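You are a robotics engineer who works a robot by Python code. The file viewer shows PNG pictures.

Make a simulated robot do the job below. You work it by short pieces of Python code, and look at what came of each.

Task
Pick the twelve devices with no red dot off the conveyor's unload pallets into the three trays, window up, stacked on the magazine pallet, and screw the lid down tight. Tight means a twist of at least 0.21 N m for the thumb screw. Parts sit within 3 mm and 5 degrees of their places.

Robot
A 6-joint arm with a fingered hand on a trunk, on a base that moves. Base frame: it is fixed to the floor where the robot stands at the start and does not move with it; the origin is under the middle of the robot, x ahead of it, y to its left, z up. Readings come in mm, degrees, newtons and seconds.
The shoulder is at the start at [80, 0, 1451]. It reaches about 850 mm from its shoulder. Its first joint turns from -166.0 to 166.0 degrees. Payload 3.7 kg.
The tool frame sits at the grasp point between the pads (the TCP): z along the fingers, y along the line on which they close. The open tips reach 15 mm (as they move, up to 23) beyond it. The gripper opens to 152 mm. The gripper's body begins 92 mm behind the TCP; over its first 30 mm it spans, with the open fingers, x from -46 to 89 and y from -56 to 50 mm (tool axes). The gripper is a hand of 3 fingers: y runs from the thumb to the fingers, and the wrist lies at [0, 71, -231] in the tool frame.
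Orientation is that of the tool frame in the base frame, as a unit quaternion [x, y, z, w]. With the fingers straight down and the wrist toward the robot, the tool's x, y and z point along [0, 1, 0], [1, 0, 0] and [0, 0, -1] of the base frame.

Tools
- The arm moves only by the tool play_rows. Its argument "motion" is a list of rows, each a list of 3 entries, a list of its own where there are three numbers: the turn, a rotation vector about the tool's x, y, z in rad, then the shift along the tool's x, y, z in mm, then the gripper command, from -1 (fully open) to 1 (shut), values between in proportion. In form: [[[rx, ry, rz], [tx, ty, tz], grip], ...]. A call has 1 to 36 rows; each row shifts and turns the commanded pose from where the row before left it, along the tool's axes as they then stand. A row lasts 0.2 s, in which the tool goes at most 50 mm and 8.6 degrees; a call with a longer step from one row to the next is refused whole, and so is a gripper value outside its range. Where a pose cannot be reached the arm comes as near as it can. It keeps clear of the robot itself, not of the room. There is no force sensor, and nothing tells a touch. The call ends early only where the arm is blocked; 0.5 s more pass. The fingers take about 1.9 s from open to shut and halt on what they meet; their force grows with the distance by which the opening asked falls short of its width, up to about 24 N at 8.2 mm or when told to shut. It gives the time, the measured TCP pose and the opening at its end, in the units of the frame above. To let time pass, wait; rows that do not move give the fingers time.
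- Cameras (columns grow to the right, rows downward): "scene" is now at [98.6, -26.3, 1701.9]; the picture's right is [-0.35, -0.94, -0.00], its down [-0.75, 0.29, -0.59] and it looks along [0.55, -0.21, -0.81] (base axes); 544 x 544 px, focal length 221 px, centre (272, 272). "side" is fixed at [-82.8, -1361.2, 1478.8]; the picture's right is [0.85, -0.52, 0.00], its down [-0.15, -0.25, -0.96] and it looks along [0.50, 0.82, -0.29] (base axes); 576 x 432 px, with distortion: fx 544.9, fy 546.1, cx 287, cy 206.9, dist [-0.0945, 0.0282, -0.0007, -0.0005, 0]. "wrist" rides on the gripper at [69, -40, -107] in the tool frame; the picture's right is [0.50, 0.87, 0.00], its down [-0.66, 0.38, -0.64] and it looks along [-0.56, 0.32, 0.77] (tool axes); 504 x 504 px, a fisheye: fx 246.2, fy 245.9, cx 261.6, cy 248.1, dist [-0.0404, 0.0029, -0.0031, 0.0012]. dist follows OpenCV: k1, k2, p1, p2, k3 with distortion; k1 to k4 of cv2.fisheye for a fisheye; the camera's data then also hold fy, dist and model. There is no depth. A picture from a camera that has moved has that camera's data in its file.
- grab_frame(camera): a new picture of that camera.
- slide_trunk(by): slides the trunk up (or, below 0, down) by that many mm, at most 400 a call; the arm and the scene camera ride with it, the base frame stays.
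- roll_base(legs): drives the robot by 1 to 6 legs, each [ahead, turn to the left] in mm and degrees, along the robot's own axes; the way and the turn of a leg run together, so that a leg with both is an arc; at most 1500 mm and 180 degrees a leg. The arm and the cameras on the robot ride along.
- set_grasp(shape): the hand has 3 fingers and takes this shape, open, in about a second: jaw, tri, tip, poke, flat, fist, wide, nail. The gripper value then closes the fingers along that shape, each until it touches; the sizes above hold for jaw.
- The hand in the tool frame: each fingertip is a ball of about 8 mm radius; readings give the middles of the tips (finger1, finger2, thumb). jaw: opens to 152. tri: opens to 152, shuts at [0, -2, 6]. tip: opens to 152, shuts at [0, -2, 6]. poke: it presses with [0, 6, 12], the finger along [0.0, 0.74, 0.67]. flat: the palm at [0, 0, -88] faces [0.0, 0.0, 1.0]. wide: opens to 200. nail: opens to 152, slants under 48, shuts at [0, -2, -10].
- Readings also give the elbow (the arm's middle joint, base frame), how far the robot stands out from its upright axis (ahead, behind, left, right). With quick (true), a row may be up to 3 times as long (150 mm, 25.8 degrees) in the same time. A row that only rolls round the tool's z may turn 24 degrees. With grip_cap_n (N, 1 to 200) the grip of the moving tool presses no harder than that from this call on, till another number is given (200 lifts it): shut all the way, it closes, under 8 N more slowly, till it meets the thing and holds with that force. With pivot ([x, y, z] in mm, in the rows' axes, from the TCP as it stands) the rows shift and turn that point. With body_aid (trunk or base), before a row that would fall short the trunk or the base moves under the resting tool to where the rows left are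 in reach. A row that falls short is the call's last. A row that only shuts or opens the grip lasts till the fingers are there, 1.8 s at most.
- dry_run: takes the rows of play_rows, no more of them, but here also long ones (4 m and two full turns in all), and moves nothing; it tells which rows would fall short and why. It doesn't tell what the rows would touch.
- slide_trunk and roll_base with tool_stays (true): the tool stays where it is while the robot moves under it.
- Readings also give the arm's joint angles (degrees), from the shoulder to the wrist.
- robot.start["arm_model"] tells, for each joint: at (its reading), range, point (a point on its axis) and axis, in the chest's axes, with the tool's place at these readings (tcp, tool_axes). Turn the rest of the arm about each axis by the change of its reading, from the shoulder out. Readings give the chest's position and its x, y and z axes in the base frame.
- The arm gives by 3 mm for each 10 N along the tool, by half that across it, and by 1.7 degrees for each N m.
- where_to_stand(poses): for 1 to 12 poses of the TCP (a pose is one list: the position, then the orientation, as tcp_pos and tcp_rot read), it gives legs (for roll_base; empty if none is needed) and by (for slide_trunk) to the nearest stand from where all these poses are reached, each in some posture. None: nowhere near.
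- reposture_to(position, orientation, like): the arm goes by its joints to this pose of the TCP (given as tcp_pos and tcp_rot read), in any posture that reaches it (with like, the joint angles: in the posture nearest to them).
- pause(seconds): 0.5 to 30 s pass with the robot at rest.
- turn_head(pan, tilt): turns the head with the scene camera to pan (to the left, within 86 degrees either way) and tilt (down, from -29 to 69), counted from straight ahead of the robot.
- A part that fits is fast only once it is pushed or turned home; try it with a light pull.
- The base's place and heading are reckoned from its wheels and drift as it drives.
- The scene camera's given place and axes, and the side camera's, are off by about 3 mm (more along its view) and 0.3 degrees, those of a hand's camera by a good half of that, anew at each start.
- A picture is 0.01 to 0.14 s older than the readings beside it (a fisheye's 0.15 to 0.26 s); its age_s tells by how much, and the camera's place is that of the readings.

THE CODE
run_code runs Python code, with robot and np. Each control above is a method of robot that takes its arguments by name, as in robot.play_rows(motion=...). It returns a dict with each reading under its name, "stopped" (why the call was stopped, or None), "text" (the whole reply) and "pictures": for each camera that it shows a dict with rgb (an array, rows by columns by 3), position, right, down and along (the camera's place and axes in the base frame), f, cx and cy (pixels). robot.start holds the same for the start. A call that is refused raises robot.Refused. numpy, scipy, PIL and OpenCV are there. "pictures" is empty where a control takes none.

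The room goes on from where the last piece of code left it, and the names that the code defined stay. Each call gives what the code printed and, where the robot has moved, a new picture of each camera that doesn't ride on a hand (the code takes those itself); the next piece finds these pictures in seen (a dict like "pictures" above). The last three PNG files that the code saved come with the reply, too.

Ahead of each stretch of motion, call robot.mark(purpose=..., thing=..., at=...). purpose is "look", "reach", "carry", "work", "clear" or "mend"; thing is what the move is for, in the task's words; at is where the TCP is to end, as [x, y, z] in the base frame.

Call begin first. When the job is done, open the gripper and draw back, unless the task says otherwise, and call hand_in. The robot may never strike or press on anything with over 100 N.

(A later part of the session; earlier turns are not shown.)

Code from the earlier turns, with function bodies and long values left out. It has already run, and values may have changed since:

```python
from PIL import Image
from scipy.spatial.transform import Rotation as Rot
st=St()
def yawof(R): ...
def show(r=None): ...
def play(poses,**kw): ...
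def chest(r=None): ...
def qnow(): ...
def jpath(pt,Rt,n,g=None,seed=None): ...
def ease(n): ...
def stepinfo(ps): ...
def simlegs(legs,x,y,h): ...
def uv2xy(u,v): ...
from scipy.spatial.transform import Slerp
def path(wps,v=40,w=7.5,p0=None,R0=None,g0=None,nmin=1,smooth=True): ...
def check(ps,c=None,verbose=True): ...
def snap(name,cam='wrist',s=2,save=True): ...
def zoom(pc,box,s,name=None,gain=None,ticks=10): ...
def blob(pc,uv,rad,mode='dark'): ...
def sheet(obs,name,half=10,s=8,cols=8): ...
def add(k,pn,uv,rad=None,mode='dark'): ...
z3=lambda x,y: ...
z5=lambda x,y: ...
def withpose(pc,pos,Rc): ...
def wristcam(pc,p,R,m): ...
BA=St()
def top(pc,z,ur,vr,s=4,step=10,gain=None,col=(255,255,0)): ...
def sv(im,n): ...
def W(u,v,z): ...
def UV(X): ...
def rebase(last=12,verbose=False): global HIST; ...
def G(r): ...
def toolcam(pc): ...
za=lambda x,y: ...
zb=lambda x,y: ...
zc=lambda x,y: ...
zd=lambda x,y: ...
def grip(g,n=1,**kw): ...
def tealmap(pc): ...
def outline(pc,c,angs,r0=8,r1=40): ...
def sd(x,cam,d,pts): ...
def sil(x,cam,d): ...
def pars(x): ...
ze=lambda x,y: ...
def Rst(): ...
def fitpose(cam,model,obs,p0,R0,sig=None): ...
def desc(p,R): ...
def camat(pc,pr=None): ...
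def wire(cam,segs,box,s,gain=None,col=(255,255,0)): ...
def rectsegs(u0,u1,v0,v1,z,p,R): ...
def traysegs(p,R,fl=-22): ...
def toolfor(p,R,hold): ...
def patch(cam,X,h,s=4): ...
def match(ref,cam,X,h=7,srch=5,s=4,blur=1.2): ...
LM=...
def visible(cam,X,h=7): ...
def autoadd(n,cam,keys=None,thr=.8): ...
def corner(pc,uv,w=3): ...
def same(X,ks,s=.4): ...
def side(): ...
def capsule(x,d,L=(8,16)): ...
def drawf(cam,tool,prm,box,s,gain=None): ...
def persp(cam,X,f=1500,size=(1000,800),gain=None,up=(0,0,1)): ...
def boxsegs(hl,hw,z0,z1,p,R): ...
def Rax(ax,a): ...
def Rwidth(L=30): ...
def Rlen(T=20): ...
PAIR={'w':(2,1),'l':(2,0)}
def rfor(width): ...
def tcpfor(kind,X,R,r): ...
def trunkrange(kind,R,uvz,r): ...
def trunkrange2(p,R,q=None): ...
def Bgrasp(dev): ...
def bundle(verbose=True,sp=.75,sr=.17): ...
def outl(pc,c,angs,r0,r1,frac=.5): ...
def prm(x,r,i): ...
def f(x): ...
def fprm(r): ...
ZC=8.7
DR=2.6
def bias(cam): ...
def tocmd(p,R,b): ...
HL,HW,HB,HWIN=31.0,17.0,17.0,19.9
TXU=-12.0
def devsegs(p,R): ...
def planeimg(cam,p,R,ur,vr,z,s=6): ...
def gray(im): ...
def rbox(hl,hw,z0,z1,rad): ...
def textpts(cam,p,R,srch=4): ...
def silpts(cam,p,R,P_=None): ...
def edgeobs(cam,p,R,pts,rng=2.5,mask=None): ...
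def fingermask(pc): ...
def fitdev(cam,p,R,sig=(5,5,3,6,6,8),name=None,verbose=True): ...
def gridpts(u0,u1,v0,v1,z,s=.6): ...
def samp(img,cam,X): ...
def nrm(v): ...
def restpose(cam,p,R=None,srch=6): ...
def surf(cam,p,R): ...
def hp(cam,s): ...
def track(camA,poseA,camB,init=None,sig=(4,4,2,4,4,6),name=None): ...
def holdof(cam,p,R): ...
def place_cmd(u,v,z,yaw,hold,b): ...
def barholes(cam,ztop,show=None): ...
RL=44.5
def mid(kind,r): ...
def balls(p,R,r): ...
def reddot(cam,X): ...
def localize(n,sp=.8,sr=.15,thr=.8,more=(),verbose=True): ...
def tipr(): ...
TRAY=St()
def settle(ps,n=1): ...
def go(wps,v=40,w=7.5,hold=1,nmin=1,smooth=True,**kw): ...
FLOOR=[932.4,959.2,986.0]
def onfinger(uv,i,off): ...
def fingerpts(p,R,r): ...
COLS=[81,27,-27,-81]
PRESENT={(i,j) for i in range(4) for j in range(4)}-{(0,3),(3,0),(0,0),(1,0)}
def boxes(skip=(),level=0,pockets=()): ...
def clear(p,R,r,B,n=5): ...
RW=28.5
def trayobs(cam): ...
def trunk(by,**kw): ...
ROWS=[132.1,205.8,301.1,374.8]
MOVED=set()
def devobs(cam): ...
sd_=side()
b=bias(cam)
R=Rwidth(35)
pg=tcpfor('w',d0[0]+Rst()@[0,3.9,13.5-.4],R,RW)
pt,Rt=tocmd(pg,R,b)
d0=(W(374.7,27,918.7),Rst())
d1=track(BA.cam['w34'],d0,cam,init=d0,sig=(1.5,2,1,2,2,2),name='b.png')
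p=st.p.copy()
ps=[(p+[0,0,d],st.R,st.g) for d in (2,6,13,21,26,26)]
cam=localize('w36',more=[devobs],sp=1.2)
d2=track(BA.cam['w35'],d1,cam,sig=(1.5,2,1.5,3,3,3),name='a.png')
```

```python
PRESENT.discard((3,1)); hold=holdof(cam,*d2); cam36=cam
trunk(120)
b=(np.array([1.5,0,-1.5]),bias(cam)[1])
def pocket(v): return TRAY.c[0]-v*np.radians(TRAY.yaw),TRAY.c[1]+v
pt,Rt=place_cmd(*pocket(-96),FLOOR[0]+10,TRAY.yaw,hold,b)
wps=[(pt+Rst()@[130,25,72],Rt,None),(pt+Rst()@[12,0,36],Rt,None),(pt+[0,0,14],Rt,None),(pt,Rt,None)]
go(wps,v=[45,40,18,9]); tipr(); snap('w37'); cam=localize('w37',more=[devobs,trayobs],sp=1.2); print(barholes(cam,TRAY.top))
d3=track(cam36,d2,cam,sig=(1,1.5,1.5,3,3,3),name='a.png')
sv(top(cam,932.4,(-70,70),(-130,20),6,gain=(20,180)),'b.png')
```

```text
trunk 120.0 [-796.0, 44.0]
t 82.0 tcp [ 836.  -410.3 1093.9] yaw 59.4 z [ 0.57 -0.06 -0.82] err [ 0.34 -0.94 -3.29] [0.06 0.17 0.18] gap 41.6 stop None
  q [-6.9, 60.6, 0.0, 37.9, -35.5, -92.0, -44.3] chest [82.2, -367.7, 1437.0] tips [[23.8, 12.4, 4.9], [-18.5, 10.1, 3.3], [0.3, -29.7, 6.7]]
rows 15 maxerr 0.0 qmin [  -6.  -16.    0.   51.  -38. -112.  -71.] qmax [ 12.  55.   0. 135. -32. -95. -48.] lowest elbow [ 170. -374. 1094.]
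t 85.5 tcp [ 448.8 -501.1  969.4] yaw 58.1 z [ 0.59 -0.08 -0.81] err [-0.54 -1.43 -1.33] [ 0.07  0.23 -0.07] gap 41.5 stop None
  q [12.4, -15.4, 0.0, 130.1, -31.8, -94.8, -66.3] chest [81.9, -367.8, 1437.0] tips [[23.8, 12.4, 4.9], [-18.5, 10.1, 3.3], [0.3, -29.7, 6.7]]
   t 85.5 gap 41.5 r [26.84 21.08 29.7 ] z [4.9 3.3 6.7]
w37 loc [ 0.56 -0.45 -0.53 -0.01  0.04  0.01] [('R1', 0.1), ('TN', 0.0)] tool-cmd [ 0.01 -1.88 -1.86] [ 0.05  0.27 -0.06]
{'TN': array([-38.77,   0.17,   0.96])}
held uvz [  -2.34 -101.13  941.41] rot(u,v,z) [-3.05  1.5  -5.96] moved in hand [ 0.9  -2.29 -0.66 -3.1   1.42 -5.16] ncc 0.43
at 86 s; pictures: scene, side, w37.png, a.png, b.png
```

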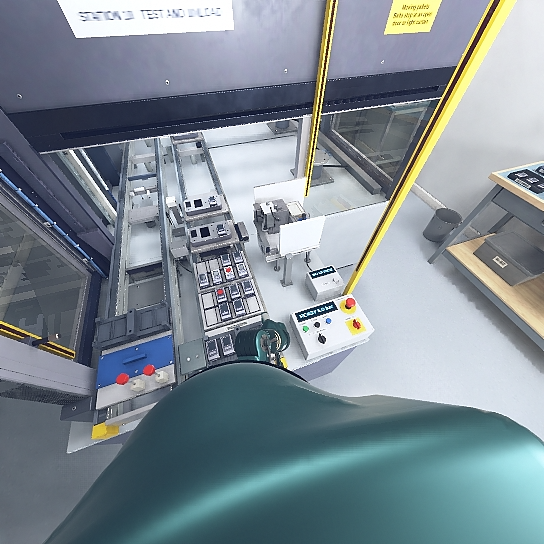

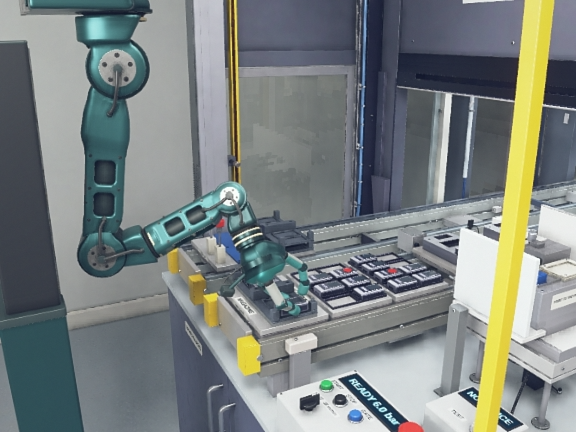

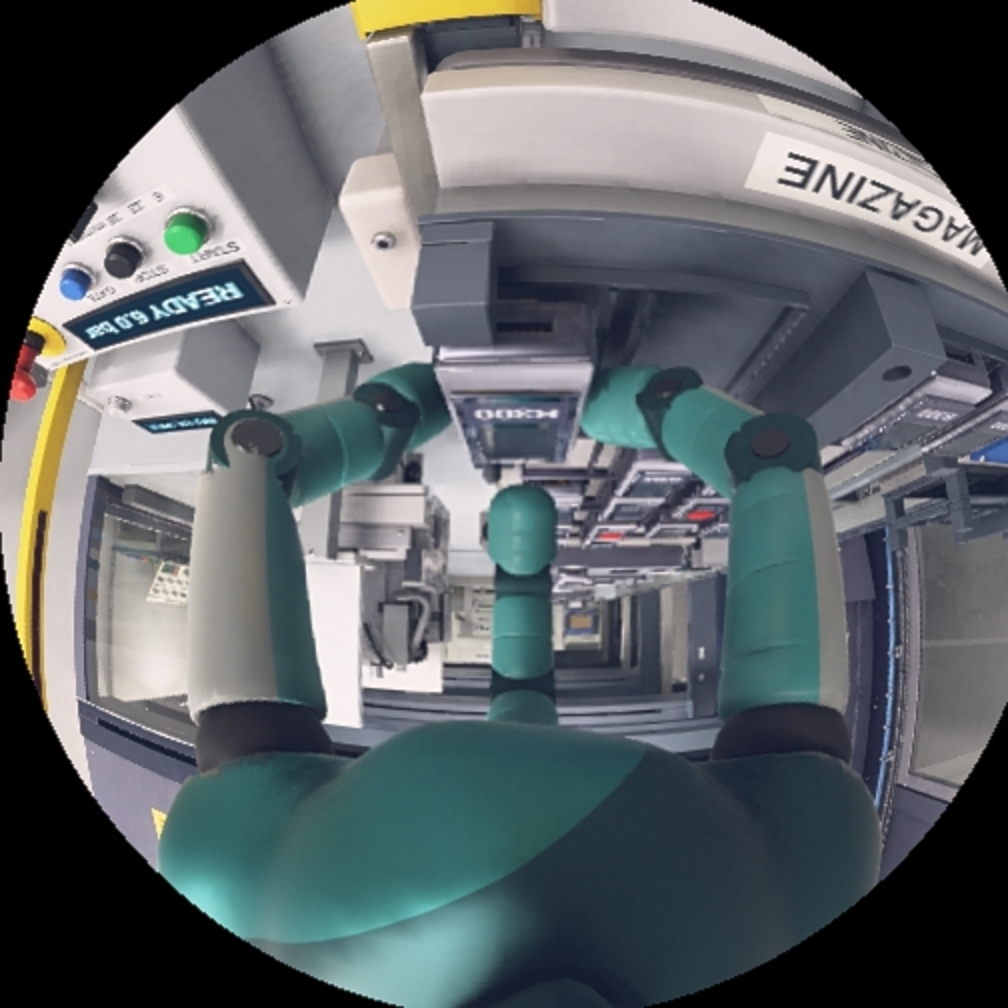

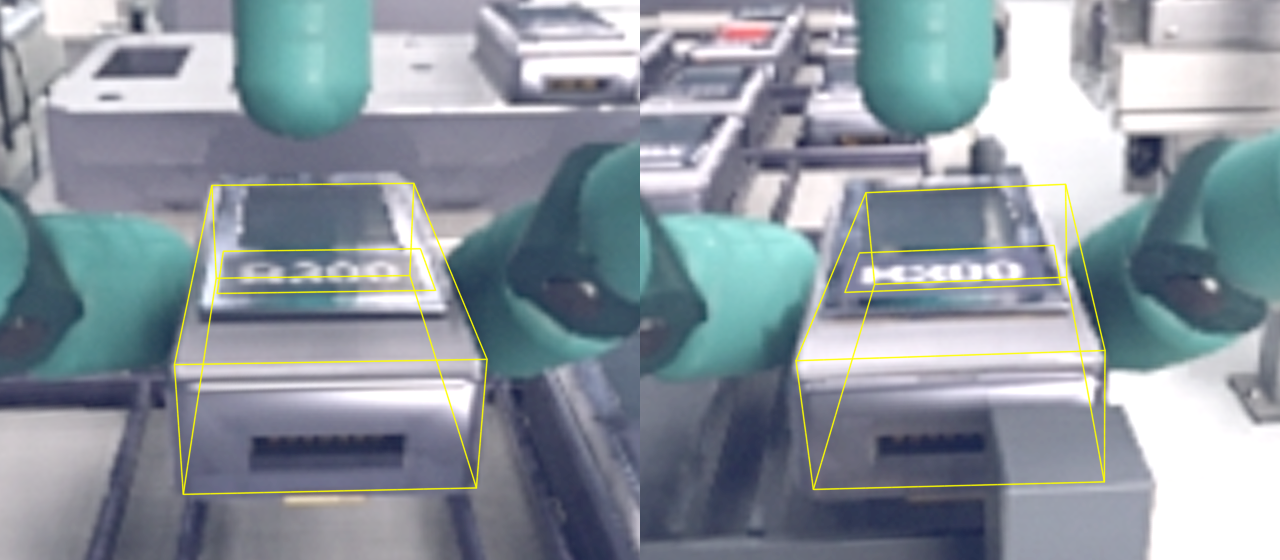

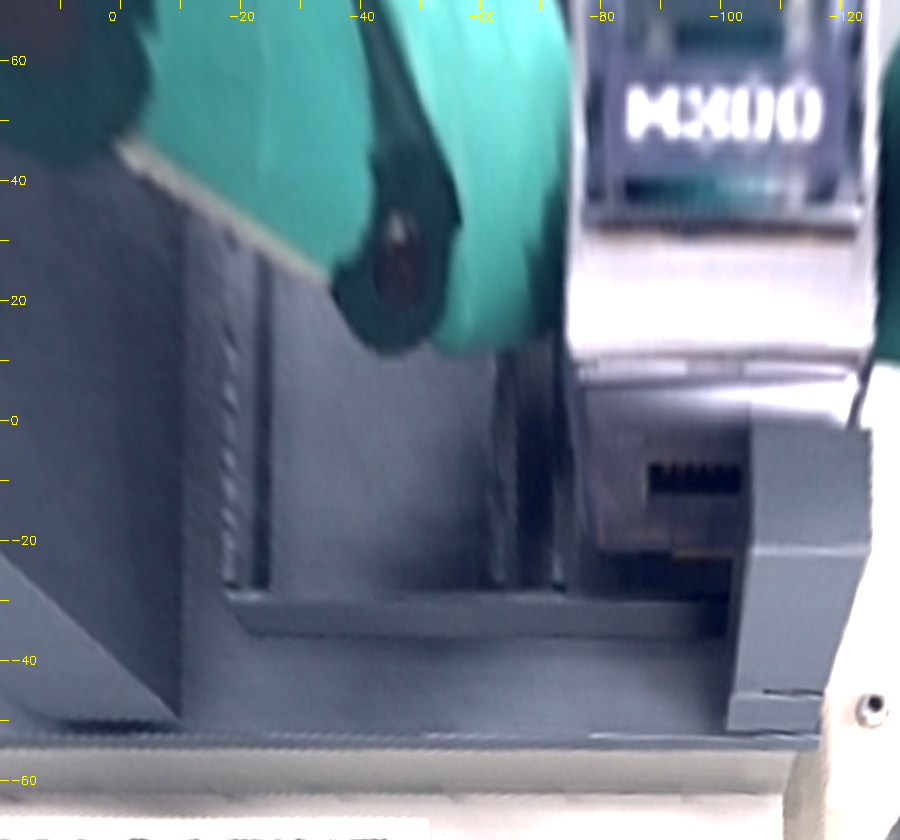

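```python
import inspect
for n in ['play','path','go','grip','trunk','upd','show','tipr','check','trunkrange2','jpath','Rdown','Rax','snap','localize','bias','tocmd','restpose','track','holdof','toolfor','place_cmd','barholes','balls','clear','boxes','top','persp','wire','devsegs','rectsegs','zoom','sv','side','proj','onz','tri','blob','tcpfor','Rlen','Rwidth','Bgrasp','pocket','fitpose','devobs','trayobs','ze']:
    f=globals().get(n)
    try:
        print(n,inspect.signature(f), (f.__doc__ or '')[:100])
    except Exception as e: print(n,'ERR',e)
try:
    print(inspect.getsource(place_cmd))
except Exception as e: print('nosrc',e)
show()
print(hold)
print(PRESENT)
```

```text
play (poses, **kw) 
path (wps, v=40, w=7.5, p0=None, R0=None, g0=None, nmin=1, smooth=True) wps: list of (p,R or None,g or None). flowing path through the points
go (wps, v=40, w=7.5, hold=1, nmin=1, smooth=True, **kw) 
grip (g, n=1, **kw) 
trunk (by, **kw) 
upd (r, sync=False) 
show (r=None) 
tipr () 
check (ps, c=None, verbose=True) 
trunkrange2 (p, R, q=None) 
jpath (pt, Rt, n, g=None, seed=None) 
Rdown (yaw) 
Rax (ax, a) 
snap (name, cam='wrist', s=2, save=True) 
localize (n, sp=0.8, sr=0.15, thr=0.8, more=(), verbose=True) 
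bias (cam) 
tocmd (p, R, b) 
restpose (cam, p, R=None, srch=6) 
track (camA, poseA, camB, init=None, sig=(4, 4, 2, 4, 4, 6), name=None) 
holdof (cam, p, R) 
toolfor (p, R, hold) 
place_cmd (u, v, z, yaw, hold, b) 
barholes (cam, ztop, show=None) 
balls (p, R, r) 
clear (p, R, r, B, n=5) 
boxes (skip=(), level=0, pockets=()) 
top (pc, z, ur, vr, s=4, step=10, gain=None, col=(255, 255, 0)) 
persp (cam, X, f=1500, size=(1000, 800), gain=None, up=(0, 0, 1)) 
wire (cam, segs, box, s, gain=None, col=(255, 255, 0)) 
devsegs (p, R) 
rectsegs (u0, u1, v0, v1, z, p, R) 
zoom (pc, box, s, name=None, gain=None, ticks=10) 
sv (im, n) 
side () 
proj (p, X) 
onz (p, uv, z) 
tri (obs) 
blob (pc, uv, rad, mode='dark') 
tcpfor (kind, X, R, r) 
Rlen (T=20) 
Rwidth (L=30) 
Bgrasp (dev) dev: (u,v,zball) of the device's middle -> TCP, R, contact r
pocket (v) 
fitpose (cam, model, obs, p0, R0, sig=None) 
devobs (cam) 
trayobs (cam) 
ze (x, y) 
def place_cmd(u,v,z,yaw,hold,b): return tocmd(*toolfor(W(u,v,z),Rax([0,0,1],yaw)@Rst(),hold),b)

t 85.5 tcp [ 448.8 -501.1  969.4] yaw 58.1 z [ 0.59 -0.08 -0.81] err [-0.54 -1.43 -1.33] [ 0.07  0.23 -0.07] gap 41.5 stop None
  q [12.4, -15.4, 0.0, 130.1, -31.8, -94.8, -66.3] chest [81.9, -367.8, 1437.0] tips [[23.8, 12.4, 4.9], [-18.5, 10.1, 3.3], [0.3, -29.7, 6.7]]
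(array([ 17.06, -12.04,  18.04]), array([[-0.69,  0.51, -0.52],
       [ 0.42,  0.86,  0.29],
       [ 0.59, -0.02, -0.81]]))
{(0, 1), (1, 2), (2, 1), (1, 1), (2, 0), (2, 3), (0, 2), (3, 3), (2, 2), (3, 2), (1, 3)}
at 86 s; pictures: none, as the robot has not moved
```

```python
cam=BA.cam['w37'];b=bias(cam);print('bias',b)
t=cam['tool'];pd,Rd=t[0]+t[1]@hold[0],t[1]@hold[1];print(desc(pd,Rd))
pp,Rp=place_cmd(*pocket(-96),FLOOR[0]+.3,TRAY.yaw,hold,b);print(UV(pp),UV(st.p),np.degrees(Rot.from_matrix(Rp@st.R.T).as_rotvec()))
print(pocket(-96))
c=persp(cam,pd,700,(1000,800),(10,210))
segs=devsegs(pd,Rd)+rectsegs(-33,33,-19,19,4,W(*pocket(-96),FLOOR[0]),Rax([0,0,1],TRAY.yaw)@Rst())
sv(wire(c,segs,(0,0,1000,800),1),'a')
sv(c['rgb'],'b')
```

```text
bias (array([ 0.01, -1.88, -1.86]), array([[ 1.,  0.,  0.],
       [-0.,  1., -0.],
       [-0.,  0.,  1.]]))
uvz [ -2.9  -98.15 942.05] rot(u,v,z) [ 0.05  0.11 -0.79]
[  4.45 -92.38 961.39] [  3.13 -94.39 970.73] [-0.06 -0.1   0.24]
(np.float64(-1.521533845053006), np.float64(-96.2))
Traceback (most recent call last):
  File "code75", line 7, in <module>
    sv(wire(c,segs,(0,0,1000,800),1),'a')
    ~~^^^^^^^^^^^^^^^^^^^^^^^^^^^^^^^^^^^
  File "code17", line 26, in sv
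    def sv(im,n): Image.fromarray(im).save(n)
                  ~~~~~~~~~~~~~~~~~~~~~~~~^^^
ValueError: unknown file extension:
at 86 s; pictures: none, as the robot has not moved
```

```python
sv(wire(c,segs,(0,0,1000,800),1),'a.png')
sv(c['rgb'],'b.png')
```

```text
at 86 s; pictures: a.png, b.png
```

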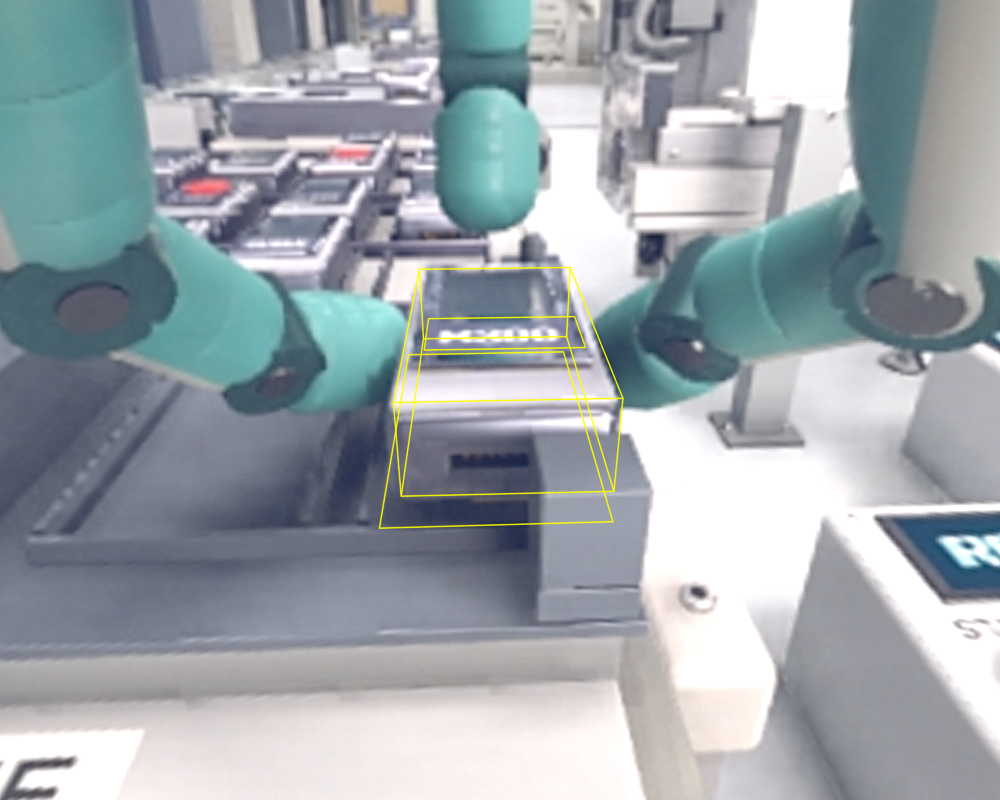

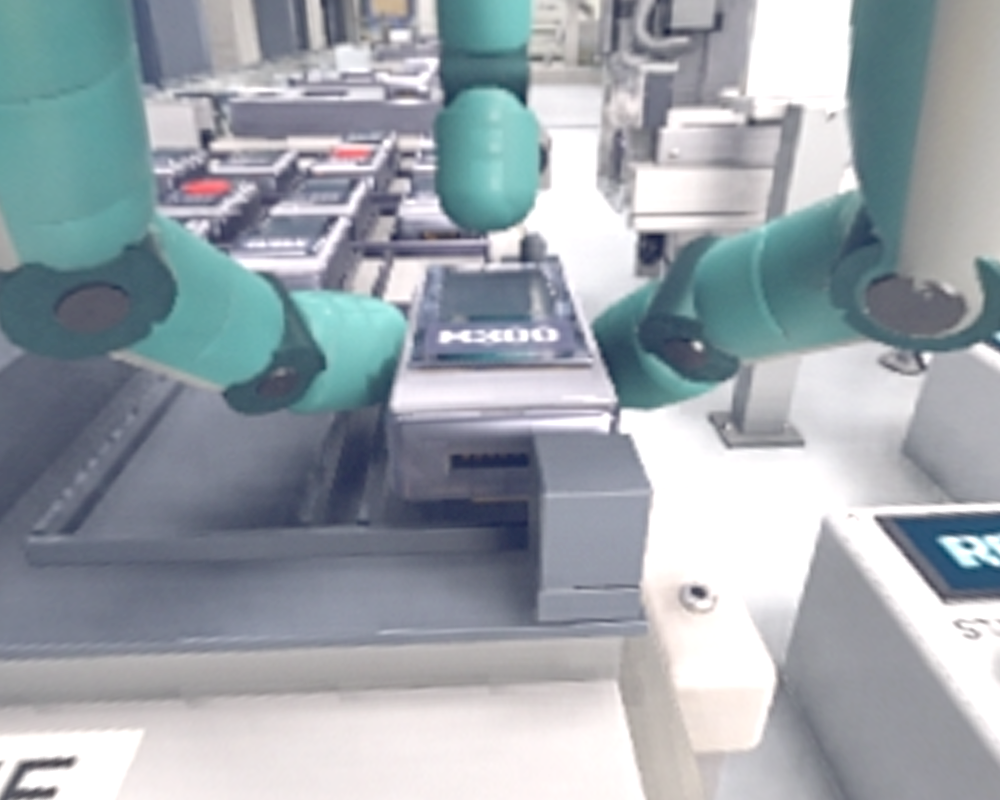

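```python
sv(top(cam,FLOOR[0]+4,(-55,5),(-125,-5),9,step=5,gain=(20,170)),'a.png')
c=persp(cam,W(-33,-85,938),2000,(1100,800),(10,170))
segs=devsegs(pd,Rd)+rectsegs(-33,33,-19,19,4,W(*pocket(-96),FLOOR[0]),Rax([0,0,1],TRAY.yaw)@Rst())+rectsegs(-33,33,-19,19,4,W(*pocket(-43.8),FLOOR[0]),Rax([0,0,1],TRAY.yaw)@Rst())
sv(wire(c,segs,(0,0,1100,800),1),'b.png')
```

```text
at 86 s; pictures: a.png, b.png
```

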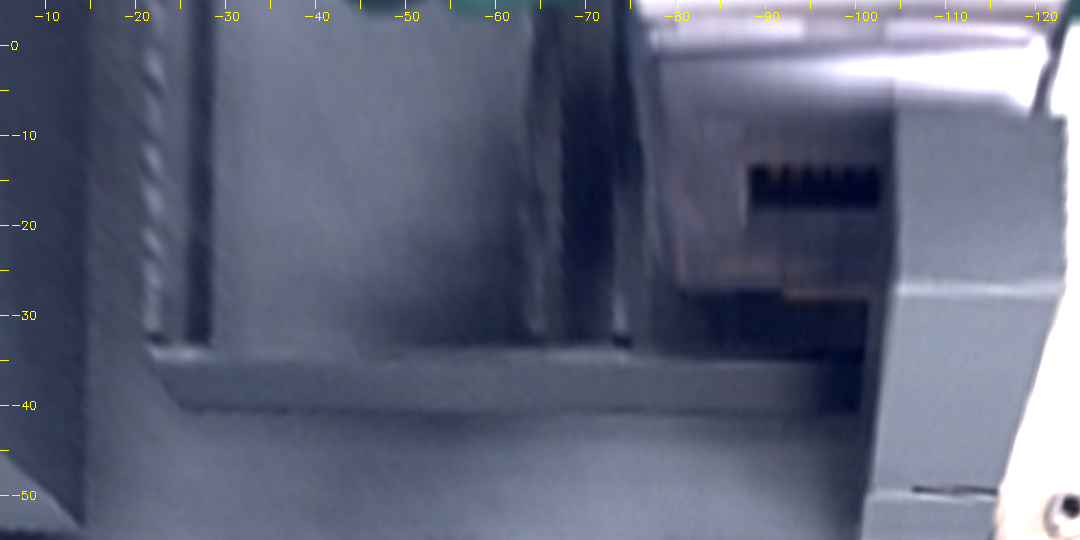

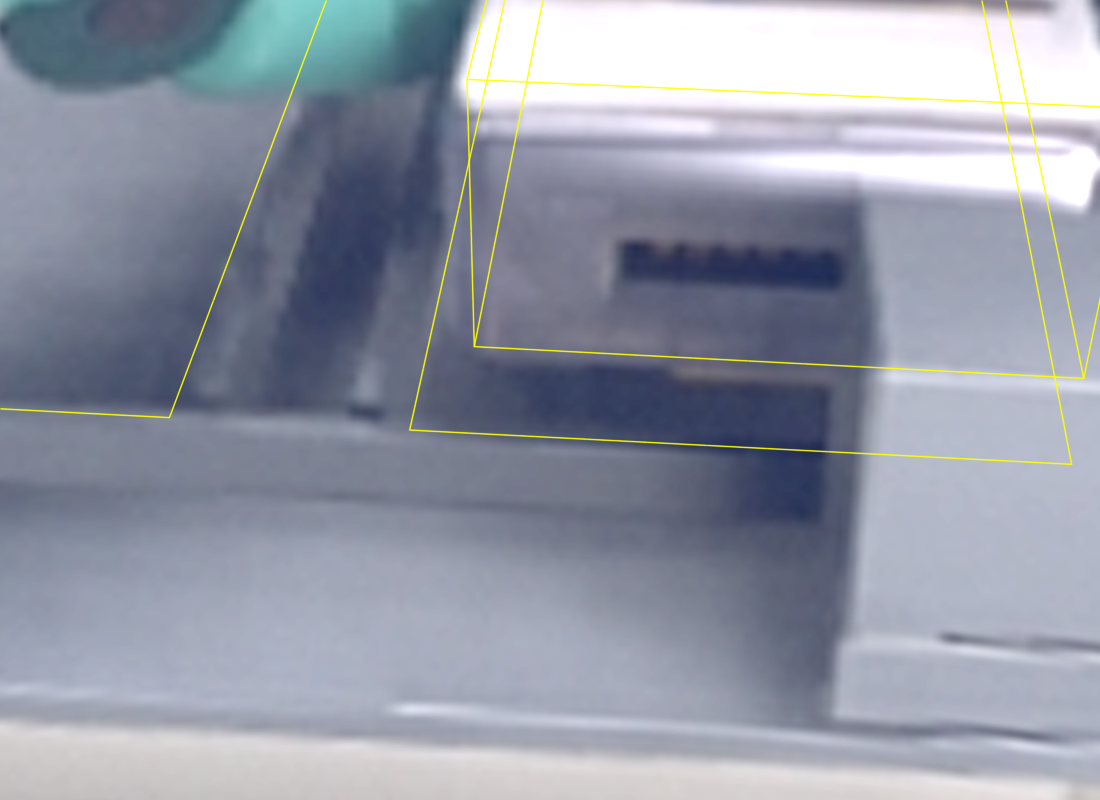

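```python
def sv(im,n): Image.fromarray(im).save(n if n.endswith('.png') else n+'.png')
print(clear(pp+b[0],Rp,[24]*3,boxes(level=0,pockets=(95.3,45))), clear(pp+b[0],Rp,[32]*3,boxes(level=0,pockets=(95.3,45))))
robot.mark(purpose='carry',thing='device with no red dot',at=pp.tolist())
go([(pp+[0,0,6.5],Rp,None),(pp,Rp,None)],v=3.5)
snap('w38',save=False);cam=localize('w38',more=[devobs,trayobs],sp=1.2)
t=cam['tool'];pd,Rd=t[0]+t[1]@hold[0],t[1]@hold[1];print(desc(pd,Rd))
c=persp(cam,pd,900,(1000,800),(10,210))
segs=devsegs(pd,Rd)
sv(wire(c,segs,(0,0,1000,800),1),'a.png');tipr()
```

```text
[(5.1, 'post1-1', 1, 0.0), (5.3, 'pin1', 1, 0.0), (8.4, 'post-1-1', 2, 1.1), (27.5, 'bar', 0, 2.0), (64.7, 'in45', 0, 2.0)] [(5.1, 'pin1', 1, 0.0), (8.4, 'post1-1', 1, 0.0), (9.8, 'post-1-1', 2, 1.1), (24.7, 'bar', 0, 1.8), (62.3, 'in45', 0, 1.9)]
rows 6 maxerr 0.0 qmin [ 11. -16.   0. 129. -32. -95. -66.] qmax [ 12. -16.   0. 130. -32. -93. -64.] lowest elbow [ 106. -357. 1099.]
t 87.2 tcp [ 451.6 -498.9  962.4] yaw 58.6 z [ 0.58 -0.07 -0.81] err [ 0.77 -1.11  1.01] [0.12 0.42 0.18] gap 41.4 stop None
  q [11.8, -15.7, 0.0, 128.5, -31.7, -93.2, -65.2] chest [81.9, -367.7, 1437.0] tips [[23.8, 12.4, 4.9], [-18.5, 10.1, 3.3], [0.3, -29.7, 6.7]]
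w38 loc [-0.6   0.04 -1.44 -0.03 -0.1   0.06] [('R1', 0.1), ('TN', 0.1)] tool-cmd [ 0.17 -1.07 -0.43] [0.09 0.32 0.24]
uvz [ -1.45 -95.39 934.14] rot(u,v,z) [ 0.04  0.05 -0.26]
   t 87.2 gap 41.4 r [26.84 21.08 29.7 ] z [4.9 3.3 6.7]
at 87 s; pictures: scene, side, a.png
```

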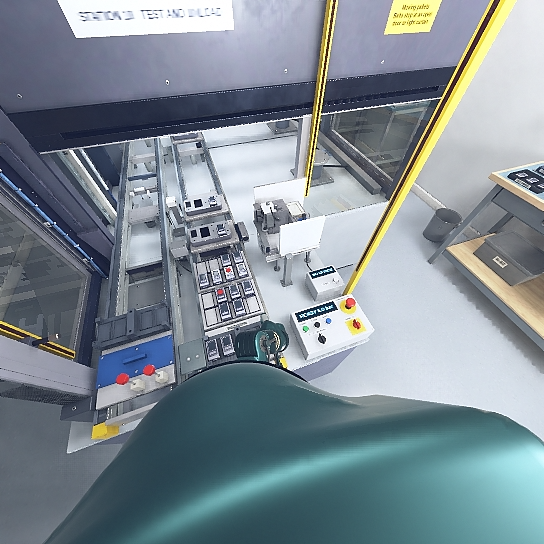

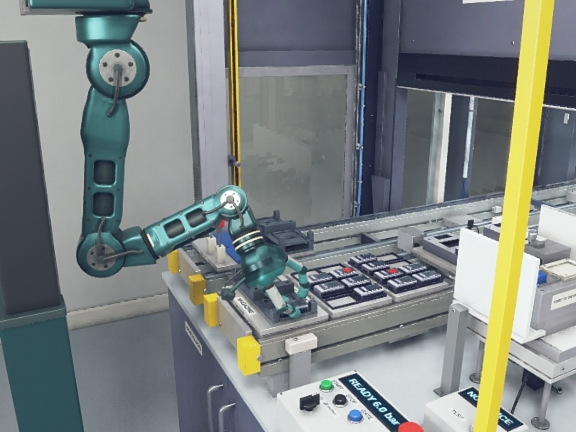

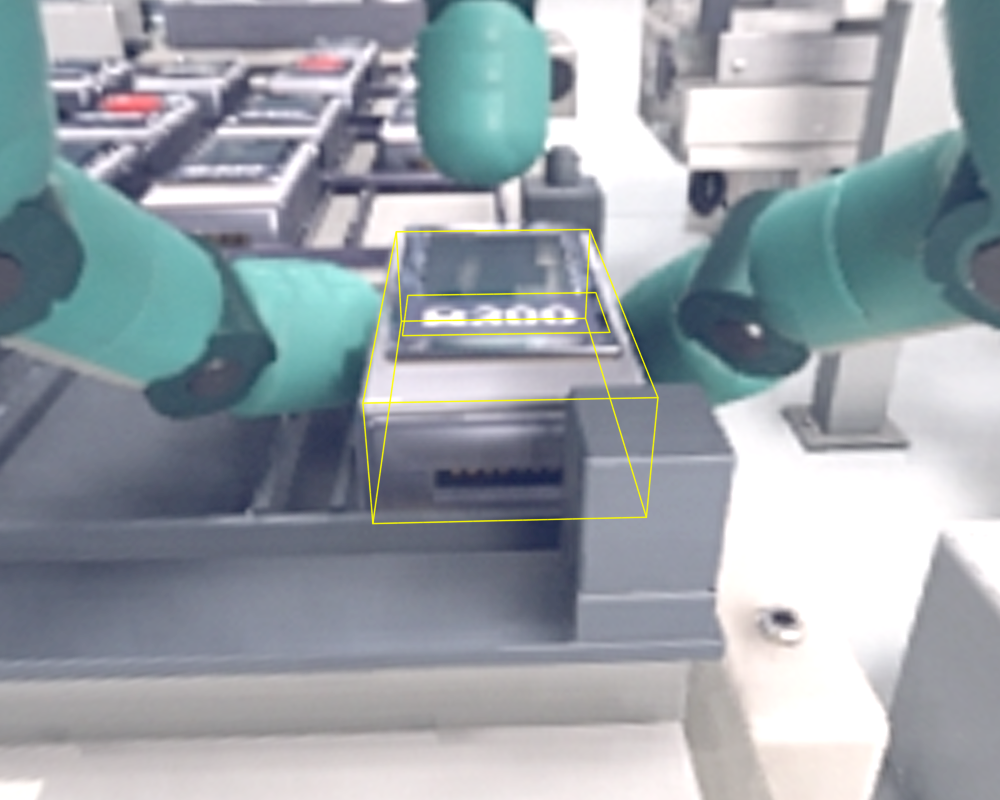

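```python
go([(st.p+Rst()@[0,-.4,-1.6],None,None)],v=3.5,hold=0)
robot.mark(purpose='clear',thing='device with no red dot',at=st.p.tolist())
grip(G(32));grip(G(32))
snap('w39',save=False);cam=localize('w39',more=[devobs,trayobs],sp=1.2)
pd,Rd=W(*pocket(-96),FLOOR[0]),Rax([0,0,1],TRAY.yaw)@Rst()
c=persp(cam,pd,900,(1000,800),(10,210))
sv(wire(c,devsegs(pd,Rd),(0,0,1000,800),1),'a.png');tipr()
import linecache
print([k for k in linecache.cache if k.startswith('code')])
```

```text
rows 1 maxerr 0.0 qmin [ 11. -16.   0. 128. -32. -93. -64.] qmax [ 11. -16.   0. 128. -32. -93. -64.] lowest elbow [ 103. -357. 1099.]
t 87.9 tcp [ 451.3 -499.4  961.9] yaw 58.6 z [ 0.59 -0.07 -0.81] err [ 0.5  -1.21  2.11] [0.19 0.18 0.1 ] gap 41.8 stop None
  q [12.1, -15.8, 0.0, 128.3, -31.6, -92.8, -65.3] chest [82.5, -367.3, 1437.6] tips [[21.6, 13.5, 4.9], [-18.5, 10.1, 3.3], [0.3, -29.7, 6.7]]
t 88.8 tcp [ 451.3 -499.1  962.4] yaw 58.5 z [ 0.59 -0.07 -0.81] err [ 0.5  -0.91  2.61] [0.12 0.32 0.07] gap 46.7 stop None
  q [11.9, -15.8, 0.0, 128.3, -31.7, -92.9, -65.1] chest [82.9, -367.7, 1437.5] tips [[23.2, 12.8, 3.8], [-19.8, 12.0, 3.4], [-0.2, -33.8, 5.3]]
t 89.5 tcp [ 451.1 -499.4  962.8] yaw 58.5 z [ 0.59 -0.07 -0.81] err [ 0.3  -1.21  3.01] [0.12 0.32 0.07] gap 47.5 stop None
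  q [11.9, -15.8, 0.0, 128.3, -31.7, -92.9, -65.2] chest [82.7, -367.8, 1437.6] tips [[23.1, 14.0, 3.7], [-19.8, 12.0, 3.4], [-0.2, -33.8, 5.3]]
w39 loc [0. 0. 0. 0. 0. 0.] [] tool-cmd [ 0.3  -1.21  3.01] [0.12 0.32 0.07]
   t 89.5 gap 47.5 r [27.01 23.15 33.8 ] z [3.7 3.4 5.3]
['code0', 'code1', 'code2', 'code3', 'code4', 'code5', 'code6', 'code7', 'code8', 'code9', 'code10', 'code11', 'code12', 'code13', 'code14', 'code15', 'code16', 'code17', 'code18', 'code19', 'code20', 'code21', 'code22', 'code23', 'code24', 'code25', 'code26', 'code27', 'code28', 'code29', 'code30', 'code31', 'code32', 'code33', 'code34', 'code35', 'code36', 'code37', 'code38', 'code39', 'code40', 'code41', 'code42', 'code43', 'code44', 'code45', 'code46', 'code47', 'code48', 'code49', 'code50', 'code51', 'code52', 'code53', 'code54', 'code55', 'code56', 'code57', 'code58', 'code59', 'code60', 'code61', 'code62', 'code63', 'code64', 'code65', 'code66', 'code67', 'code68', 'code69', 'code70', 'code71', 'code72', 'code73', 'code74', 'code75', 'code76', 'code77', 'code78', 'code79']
at 89 s; pictures: scene, side, a.png
```

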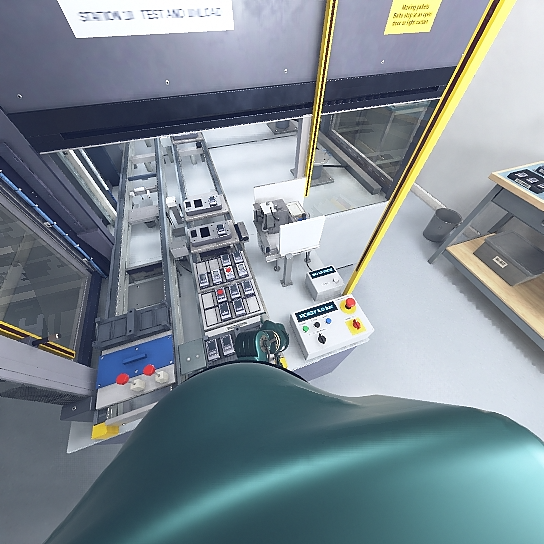

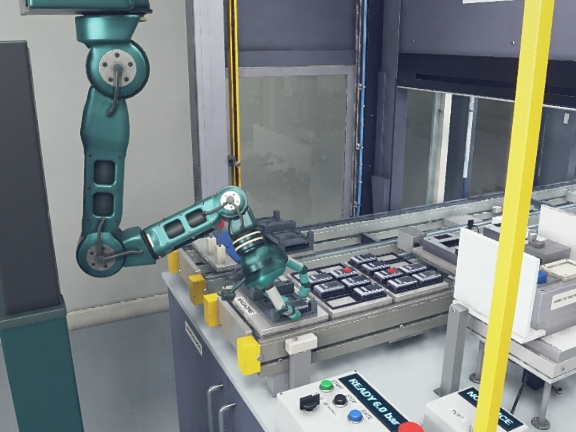

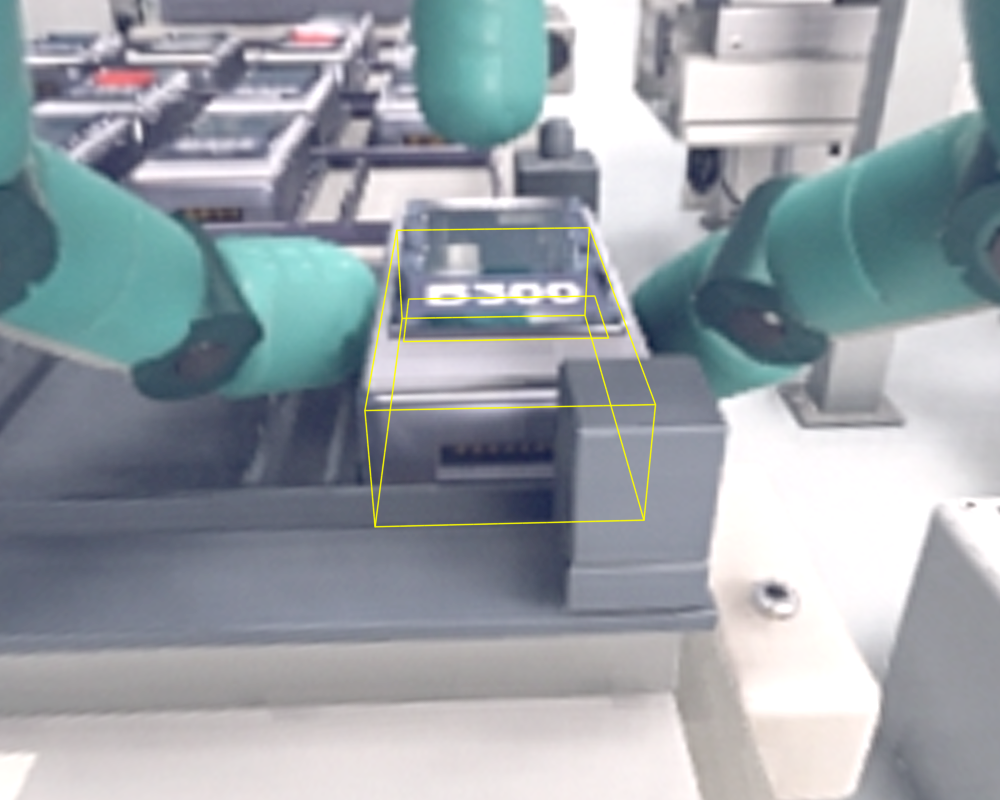

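```python
go([(st.p+[0,0,5],None,None)],v=2.5,hold=1);tipr()
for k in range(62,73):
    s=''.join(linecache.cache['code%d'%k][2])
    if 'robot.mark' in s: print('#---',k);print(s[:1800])
```

```text
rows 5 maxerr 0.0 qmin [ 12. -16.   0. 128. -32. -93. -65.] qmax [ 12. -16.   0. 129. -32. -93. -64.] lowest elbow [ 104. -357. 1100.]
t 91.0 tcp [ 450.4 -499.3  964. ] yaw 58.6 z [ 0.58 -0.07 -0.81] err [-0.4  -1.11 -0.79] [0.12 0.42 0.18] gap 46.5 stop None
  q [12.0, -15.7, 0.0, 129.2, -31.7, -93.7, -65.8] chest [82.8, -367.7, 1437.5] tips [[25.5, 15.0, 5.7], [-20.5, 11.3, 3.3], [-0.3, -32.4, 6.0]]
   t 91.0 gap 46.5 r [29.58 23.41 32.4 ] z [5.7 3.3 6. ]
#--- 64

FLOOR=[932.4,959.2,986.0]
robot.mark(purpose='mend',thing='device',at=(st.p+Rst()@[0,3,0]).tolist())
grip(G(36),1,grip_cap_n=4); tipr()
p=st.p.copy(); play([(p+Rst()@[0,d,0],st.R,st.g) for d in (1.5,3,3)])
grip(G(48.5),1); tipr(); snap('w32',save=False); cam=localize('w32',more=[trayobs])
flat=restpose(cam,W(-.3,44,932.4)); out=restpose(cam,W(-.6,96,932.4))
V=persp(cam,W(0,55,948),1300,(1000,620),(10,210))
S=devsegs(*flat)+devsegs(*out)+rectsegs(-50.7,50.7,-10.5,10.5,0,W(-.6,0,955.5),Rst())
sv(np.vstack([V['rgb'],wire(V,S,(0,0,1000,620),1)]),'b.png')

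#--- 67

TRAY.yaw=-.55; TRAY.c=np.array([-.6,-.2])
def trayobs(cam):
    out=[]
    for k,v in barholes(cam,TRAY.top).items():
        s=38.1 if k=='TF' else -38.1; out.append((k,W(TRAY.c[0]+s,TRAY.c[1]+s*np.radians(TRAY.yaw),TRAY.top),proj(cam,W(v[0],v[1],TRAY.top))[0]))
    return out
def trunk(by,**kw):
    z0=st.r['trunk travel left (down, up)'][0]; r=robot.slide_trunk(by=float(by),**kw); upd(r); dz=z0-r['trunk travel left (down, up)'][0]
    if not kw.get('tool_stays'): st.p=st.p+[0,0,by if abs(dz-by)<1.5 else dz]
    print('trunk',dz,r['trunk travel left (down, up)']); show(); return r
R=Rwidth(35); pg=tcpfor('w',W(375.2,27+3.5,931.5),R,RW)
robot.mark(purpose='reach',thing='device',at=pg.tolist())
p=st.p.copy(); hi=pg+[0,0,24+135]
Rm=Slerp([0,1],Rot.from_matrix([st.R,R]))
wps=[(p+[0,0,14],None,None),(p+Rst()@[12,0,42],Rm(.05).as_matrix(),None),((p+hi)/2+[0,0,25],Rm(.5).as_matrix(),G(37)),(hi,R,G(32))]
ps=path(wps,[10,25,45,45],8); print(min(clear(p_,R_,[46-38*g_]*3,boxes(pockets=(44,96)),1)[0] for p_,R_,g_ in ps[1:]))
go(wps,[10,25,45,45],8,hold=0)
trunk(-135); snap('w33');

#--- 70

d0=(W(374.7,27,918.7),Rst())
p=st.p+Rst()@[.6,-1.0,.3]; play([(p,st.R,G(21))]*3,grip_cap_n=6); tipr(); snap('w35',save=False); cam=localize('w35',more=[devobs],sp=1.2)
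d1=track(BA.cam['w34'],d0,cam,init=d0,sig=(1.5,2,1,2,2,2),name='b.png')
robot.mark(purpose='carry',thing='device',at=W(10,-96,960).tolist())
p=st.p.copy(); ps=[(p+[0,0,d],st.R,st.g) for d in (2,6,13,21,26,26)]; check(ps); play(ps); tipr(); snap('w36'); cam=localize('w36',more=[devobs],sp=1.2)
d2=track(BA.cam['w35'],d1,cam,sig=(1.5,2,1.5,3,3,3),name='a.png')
at 91 s; pictures: scene, side
```

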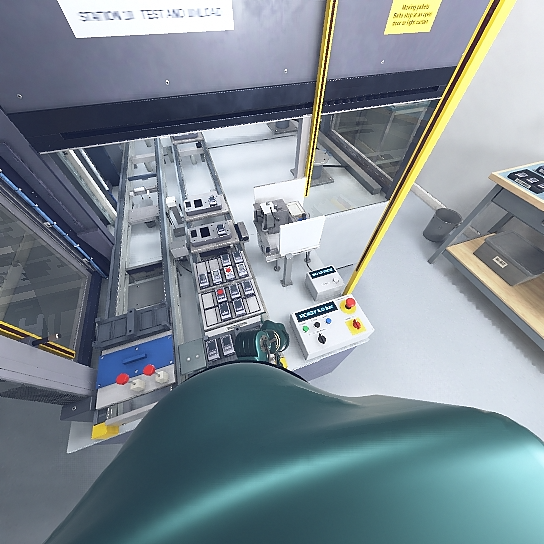

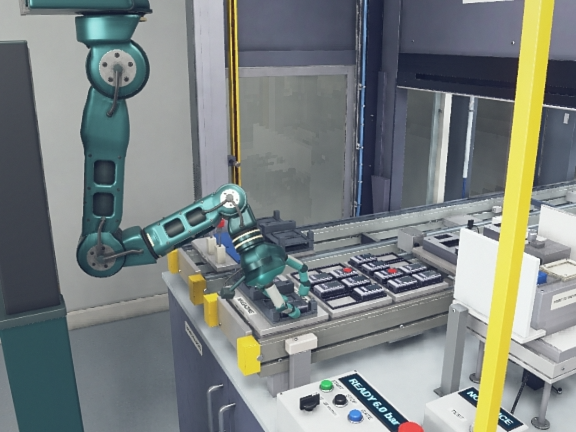

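```python
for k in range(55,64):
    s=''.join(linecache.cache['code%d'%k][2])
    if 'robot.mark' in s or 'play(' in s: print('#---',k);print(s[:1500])
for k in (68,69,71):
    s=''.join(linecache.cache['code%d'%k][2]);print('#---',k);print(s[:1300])
print(PAIR,DR,ZC,RL,RW,HL,HW,HB,HWIN,TXU,MOVED)
snap('w40')
```

```text
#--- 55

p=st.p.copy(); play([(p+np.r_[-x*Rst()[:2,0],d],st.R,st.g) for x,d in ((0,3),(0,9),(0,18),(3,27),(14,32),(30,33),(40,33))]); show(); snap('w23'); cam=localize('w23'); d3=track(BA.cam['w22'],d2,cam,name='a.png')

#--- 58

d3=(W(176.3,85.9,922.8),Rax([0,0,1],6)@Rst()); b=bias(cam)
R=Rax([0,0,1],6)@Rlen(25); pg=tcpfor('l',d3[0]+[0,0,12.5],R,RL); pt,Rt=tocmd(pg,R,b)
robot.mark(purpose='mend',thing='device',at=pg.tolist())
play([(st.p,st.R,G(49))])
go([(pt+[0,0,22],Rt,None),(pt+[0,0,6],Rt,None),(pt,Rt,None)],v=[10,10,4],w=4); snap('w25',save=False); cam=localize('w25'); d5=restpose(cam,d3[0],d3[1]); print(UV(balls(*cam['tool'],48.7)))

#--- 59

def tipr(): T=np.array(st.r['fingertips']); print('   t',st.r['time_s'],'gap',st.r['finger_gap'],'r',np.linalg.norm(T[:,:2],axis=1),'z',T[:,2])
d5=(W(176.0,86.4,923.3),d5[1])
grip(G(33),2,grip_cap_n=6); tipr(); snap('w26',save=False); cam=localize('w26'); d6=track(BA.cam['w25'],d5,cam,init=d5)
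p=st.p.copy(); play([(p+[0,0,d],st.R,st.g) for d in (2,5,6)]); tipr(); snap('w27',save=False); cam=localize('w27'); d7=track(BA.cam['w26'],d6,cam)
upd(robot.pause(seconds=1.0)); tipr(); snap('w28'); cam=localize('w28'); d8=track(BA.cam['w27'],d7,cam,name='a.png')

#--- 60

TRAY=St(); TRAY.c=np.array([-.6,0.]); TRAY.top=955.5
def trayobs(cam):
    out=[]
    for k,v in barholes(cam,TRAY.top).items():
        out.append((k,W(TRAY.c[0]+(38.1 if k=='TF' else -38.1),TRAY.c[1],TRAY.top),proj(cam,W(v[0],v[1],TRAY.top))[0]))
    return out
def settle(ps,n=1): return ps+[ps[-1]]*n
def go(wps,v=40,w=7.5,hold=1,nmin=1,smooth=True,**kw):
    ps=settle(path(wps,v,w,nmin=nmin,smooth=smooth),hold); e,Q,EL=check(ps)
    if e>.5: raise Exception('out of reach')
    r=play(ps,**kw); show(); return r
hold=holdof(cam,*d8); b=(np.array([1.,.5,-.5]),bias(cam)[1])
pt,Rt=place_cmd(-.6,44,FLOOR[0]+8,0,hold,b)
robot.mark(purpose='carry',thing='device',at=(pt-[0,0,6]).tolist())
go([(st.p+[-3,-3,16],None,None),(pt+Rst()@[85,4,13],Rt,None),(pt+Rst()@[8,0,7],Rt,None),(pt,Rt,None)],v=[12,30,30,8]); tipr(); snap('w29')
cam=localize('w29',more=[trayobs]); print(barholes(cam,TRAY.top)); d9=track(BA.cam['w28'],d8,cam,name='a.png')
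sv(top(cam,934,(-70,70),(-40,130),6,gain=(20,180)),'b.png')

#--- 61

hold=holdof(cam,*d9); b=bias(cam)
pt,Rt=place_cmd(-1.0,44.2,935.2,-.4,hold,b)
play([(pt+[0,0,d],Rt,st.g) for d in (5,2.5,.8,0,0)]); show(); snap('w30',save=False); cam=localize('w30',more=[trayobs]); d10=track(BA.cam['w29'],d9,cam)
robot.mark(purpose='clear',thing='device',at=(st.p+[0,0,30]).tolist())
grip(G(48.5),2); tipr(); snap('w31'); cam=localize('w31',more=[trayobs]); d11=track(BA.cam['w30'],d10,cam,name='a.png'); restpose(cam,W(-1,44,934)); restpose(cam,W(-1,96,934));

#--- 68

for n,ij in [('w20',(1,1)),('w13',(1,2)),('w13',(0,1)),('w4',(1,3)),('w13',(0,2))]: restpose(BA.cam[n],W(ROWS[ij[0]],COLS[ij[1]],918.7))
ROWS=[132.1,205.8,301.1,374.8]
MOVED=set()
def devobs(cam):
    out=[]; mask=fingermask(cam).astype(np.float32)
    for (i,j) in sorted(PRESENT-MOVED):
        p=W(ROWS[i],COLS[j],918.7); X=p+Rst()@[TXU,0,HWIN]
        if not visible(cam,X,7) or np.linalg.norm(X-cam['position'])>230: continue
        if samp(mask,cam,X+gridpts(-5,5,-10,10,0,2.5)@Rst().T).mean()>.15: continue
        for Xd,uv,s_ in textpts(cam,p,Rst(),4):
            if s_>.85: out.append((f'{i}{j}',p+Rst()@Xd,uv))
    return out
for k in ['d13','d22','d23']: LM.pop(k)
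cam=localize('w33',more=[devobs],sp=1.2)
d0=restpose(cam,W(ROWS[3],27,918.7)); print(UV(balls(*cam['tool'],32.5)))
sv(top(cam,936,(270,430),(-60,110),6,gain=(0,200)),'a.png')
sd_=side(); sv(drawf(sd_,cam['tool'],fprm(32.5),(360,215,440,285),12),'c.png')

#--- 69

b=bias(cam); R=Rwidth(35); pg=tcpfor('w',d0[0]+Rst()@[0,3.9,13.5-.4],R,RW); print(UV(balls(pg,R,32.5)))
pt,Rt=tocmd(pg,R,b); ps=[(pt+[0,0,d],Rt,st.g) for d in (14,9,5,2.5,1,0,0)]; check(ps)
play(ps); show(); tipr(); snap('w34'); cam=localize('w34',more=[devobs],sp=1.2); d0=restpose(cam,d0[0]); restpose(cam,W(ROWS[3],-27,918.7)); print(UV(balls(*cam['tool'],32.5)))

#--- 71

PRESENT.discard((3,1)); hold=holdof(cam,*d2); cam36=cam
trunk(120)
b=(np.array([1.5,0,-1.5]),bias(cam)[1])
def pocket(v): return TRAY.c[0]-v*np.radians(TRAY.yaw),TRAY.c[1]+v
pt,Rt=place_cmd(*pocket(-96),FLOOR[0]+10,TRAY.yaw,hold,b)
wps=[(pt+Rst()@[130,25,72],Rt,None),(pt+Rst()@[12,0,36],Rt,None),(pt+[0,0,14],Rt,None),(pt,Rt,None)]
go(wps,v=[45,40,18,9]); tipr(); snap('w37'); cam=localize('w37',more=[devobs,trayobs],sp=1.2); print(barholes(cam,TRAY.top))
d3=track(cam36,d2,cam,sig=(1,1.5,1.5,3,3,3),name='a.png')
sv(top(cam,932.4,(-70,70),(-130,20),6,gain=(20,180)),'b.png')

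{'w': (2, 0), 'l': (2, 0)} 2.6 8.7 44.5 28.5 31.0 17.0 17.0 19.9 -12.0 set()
at 91 s; pictures: w40.png
```

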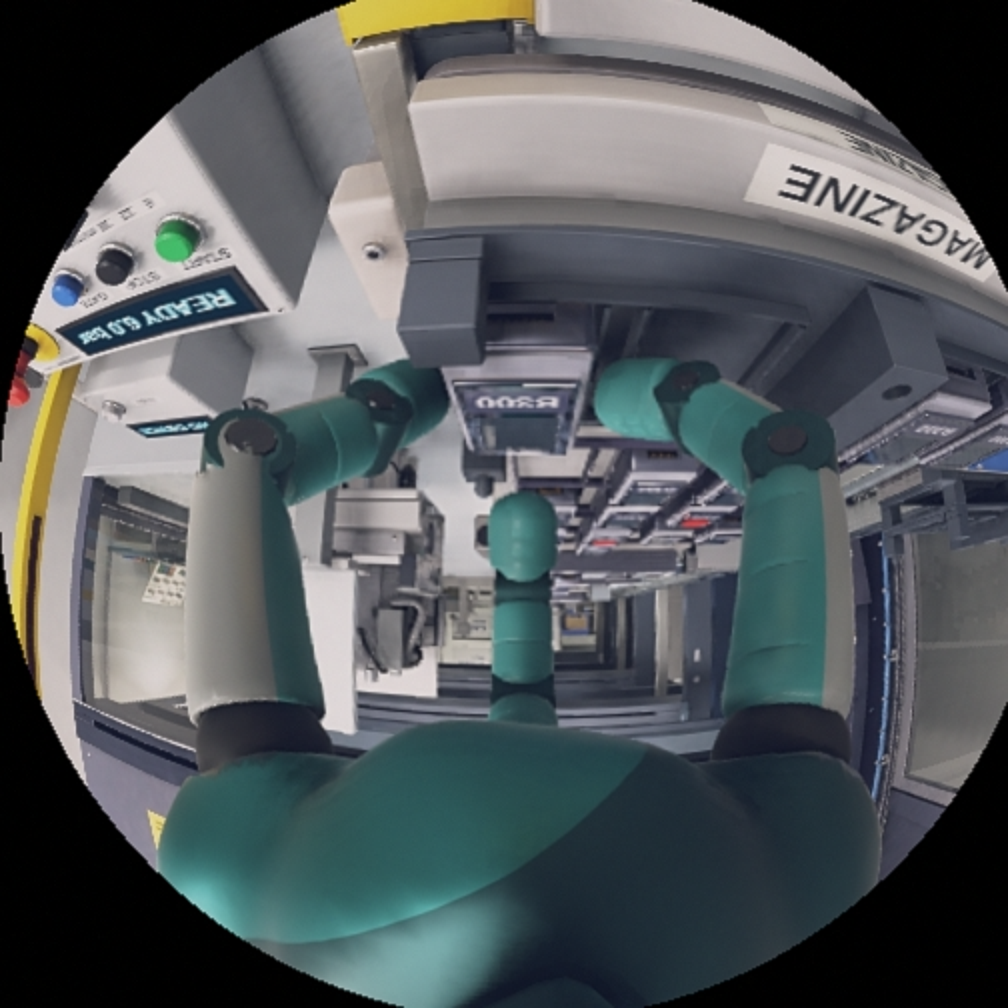

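```python
def lenpose(p,R=None,h=13.6):
    R=Rst() if R is None else R; Rt=R@Rst().T@Rlen(25); return tcpfor('l',p+[0,0,h],Rt,RL),Rt
def minclear(wps,v,w,B):
    ps=path(wps,v,w); return min((clear(p_,R_,[46-38*g_]*3,B,1)[0],i) for i,(p_,R_,g_) in enumerate(ps) if i>0)
pg,R=lenpose(W(ROWS[2],COLS[0],918.7)); print(UV(pg),trunkrange2(pg,R)); print(clear(pg,R,[48.7]*3,boxes(pockets=(45,96,-96))))
p=st.p.copy(); Rm=Slerp([0,1],Rot.from_matrix([st.R,R])); hi=pg+[0,0,21]
wps=[(p+[0,0,14],None,None),(p+Rst()@[12,3,42],Rm(.05).as_matrix(),None),((p+hi)/2+[0,0,35],Rm(.55).as_matrix(),G(42)),(hi+Rst()@[-20,-8,10],R,G(48.7)),(hi,R,G(48.7))]
v=[10,25,45,45,15]
print(minclear(wps,v,8,boxes(pockets=(45,96,-96)))); check(path(wps,v,8))
pt,Rt=lenpose(W(*pocket(-43.8),FLOOR[0])); print(trunkrange2(pt,Rt),clear(pt,Rt,[48.7]*3,boxes(pockets=(45,96,-96))))
```

```text
[301.1   98.55 950.4 ] ((1160, [-1, 61, 0, 70, 0, -98, -139], 1026), (1460, [-1, 54, 0, 18, 0, -38, -140], 1288))
[(2.9, 'd20', 0, 0.0), (4.8, 'win20', 2, 0.0), (15.3, 'd11', 0, 1.0), (16.9, 'win11', 0, 1.1), (21.6, 'd21', 2, 0.8)]
((1.3, 'in-96', 2, 0.0), 1)
rows 17 maxerr 0.0 qmin [  -1.  -16.    0.   44.  -32.  -99. -140.] qmax [ 13.  47.   0. 135.   1. -56. -65.] lowest elbow [ 153. -369. 1095.]
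((1330, [25, 6, 0, 138, 16, -113, -155], 994), (1480, [25, -7, 0, 116, 15, -78, -164], 1137)) [(15.7, 'bar', 1, 0.0), (15.7, 'in45', 1, 0.0), (18.5, 'in-96', 2, 0.9), (27.9, 'post-1-1', 0, 1.4), (28.9, 'pin1', 2, 1.8)]
at 91 s; pictures: none, as the robot has not moved
```

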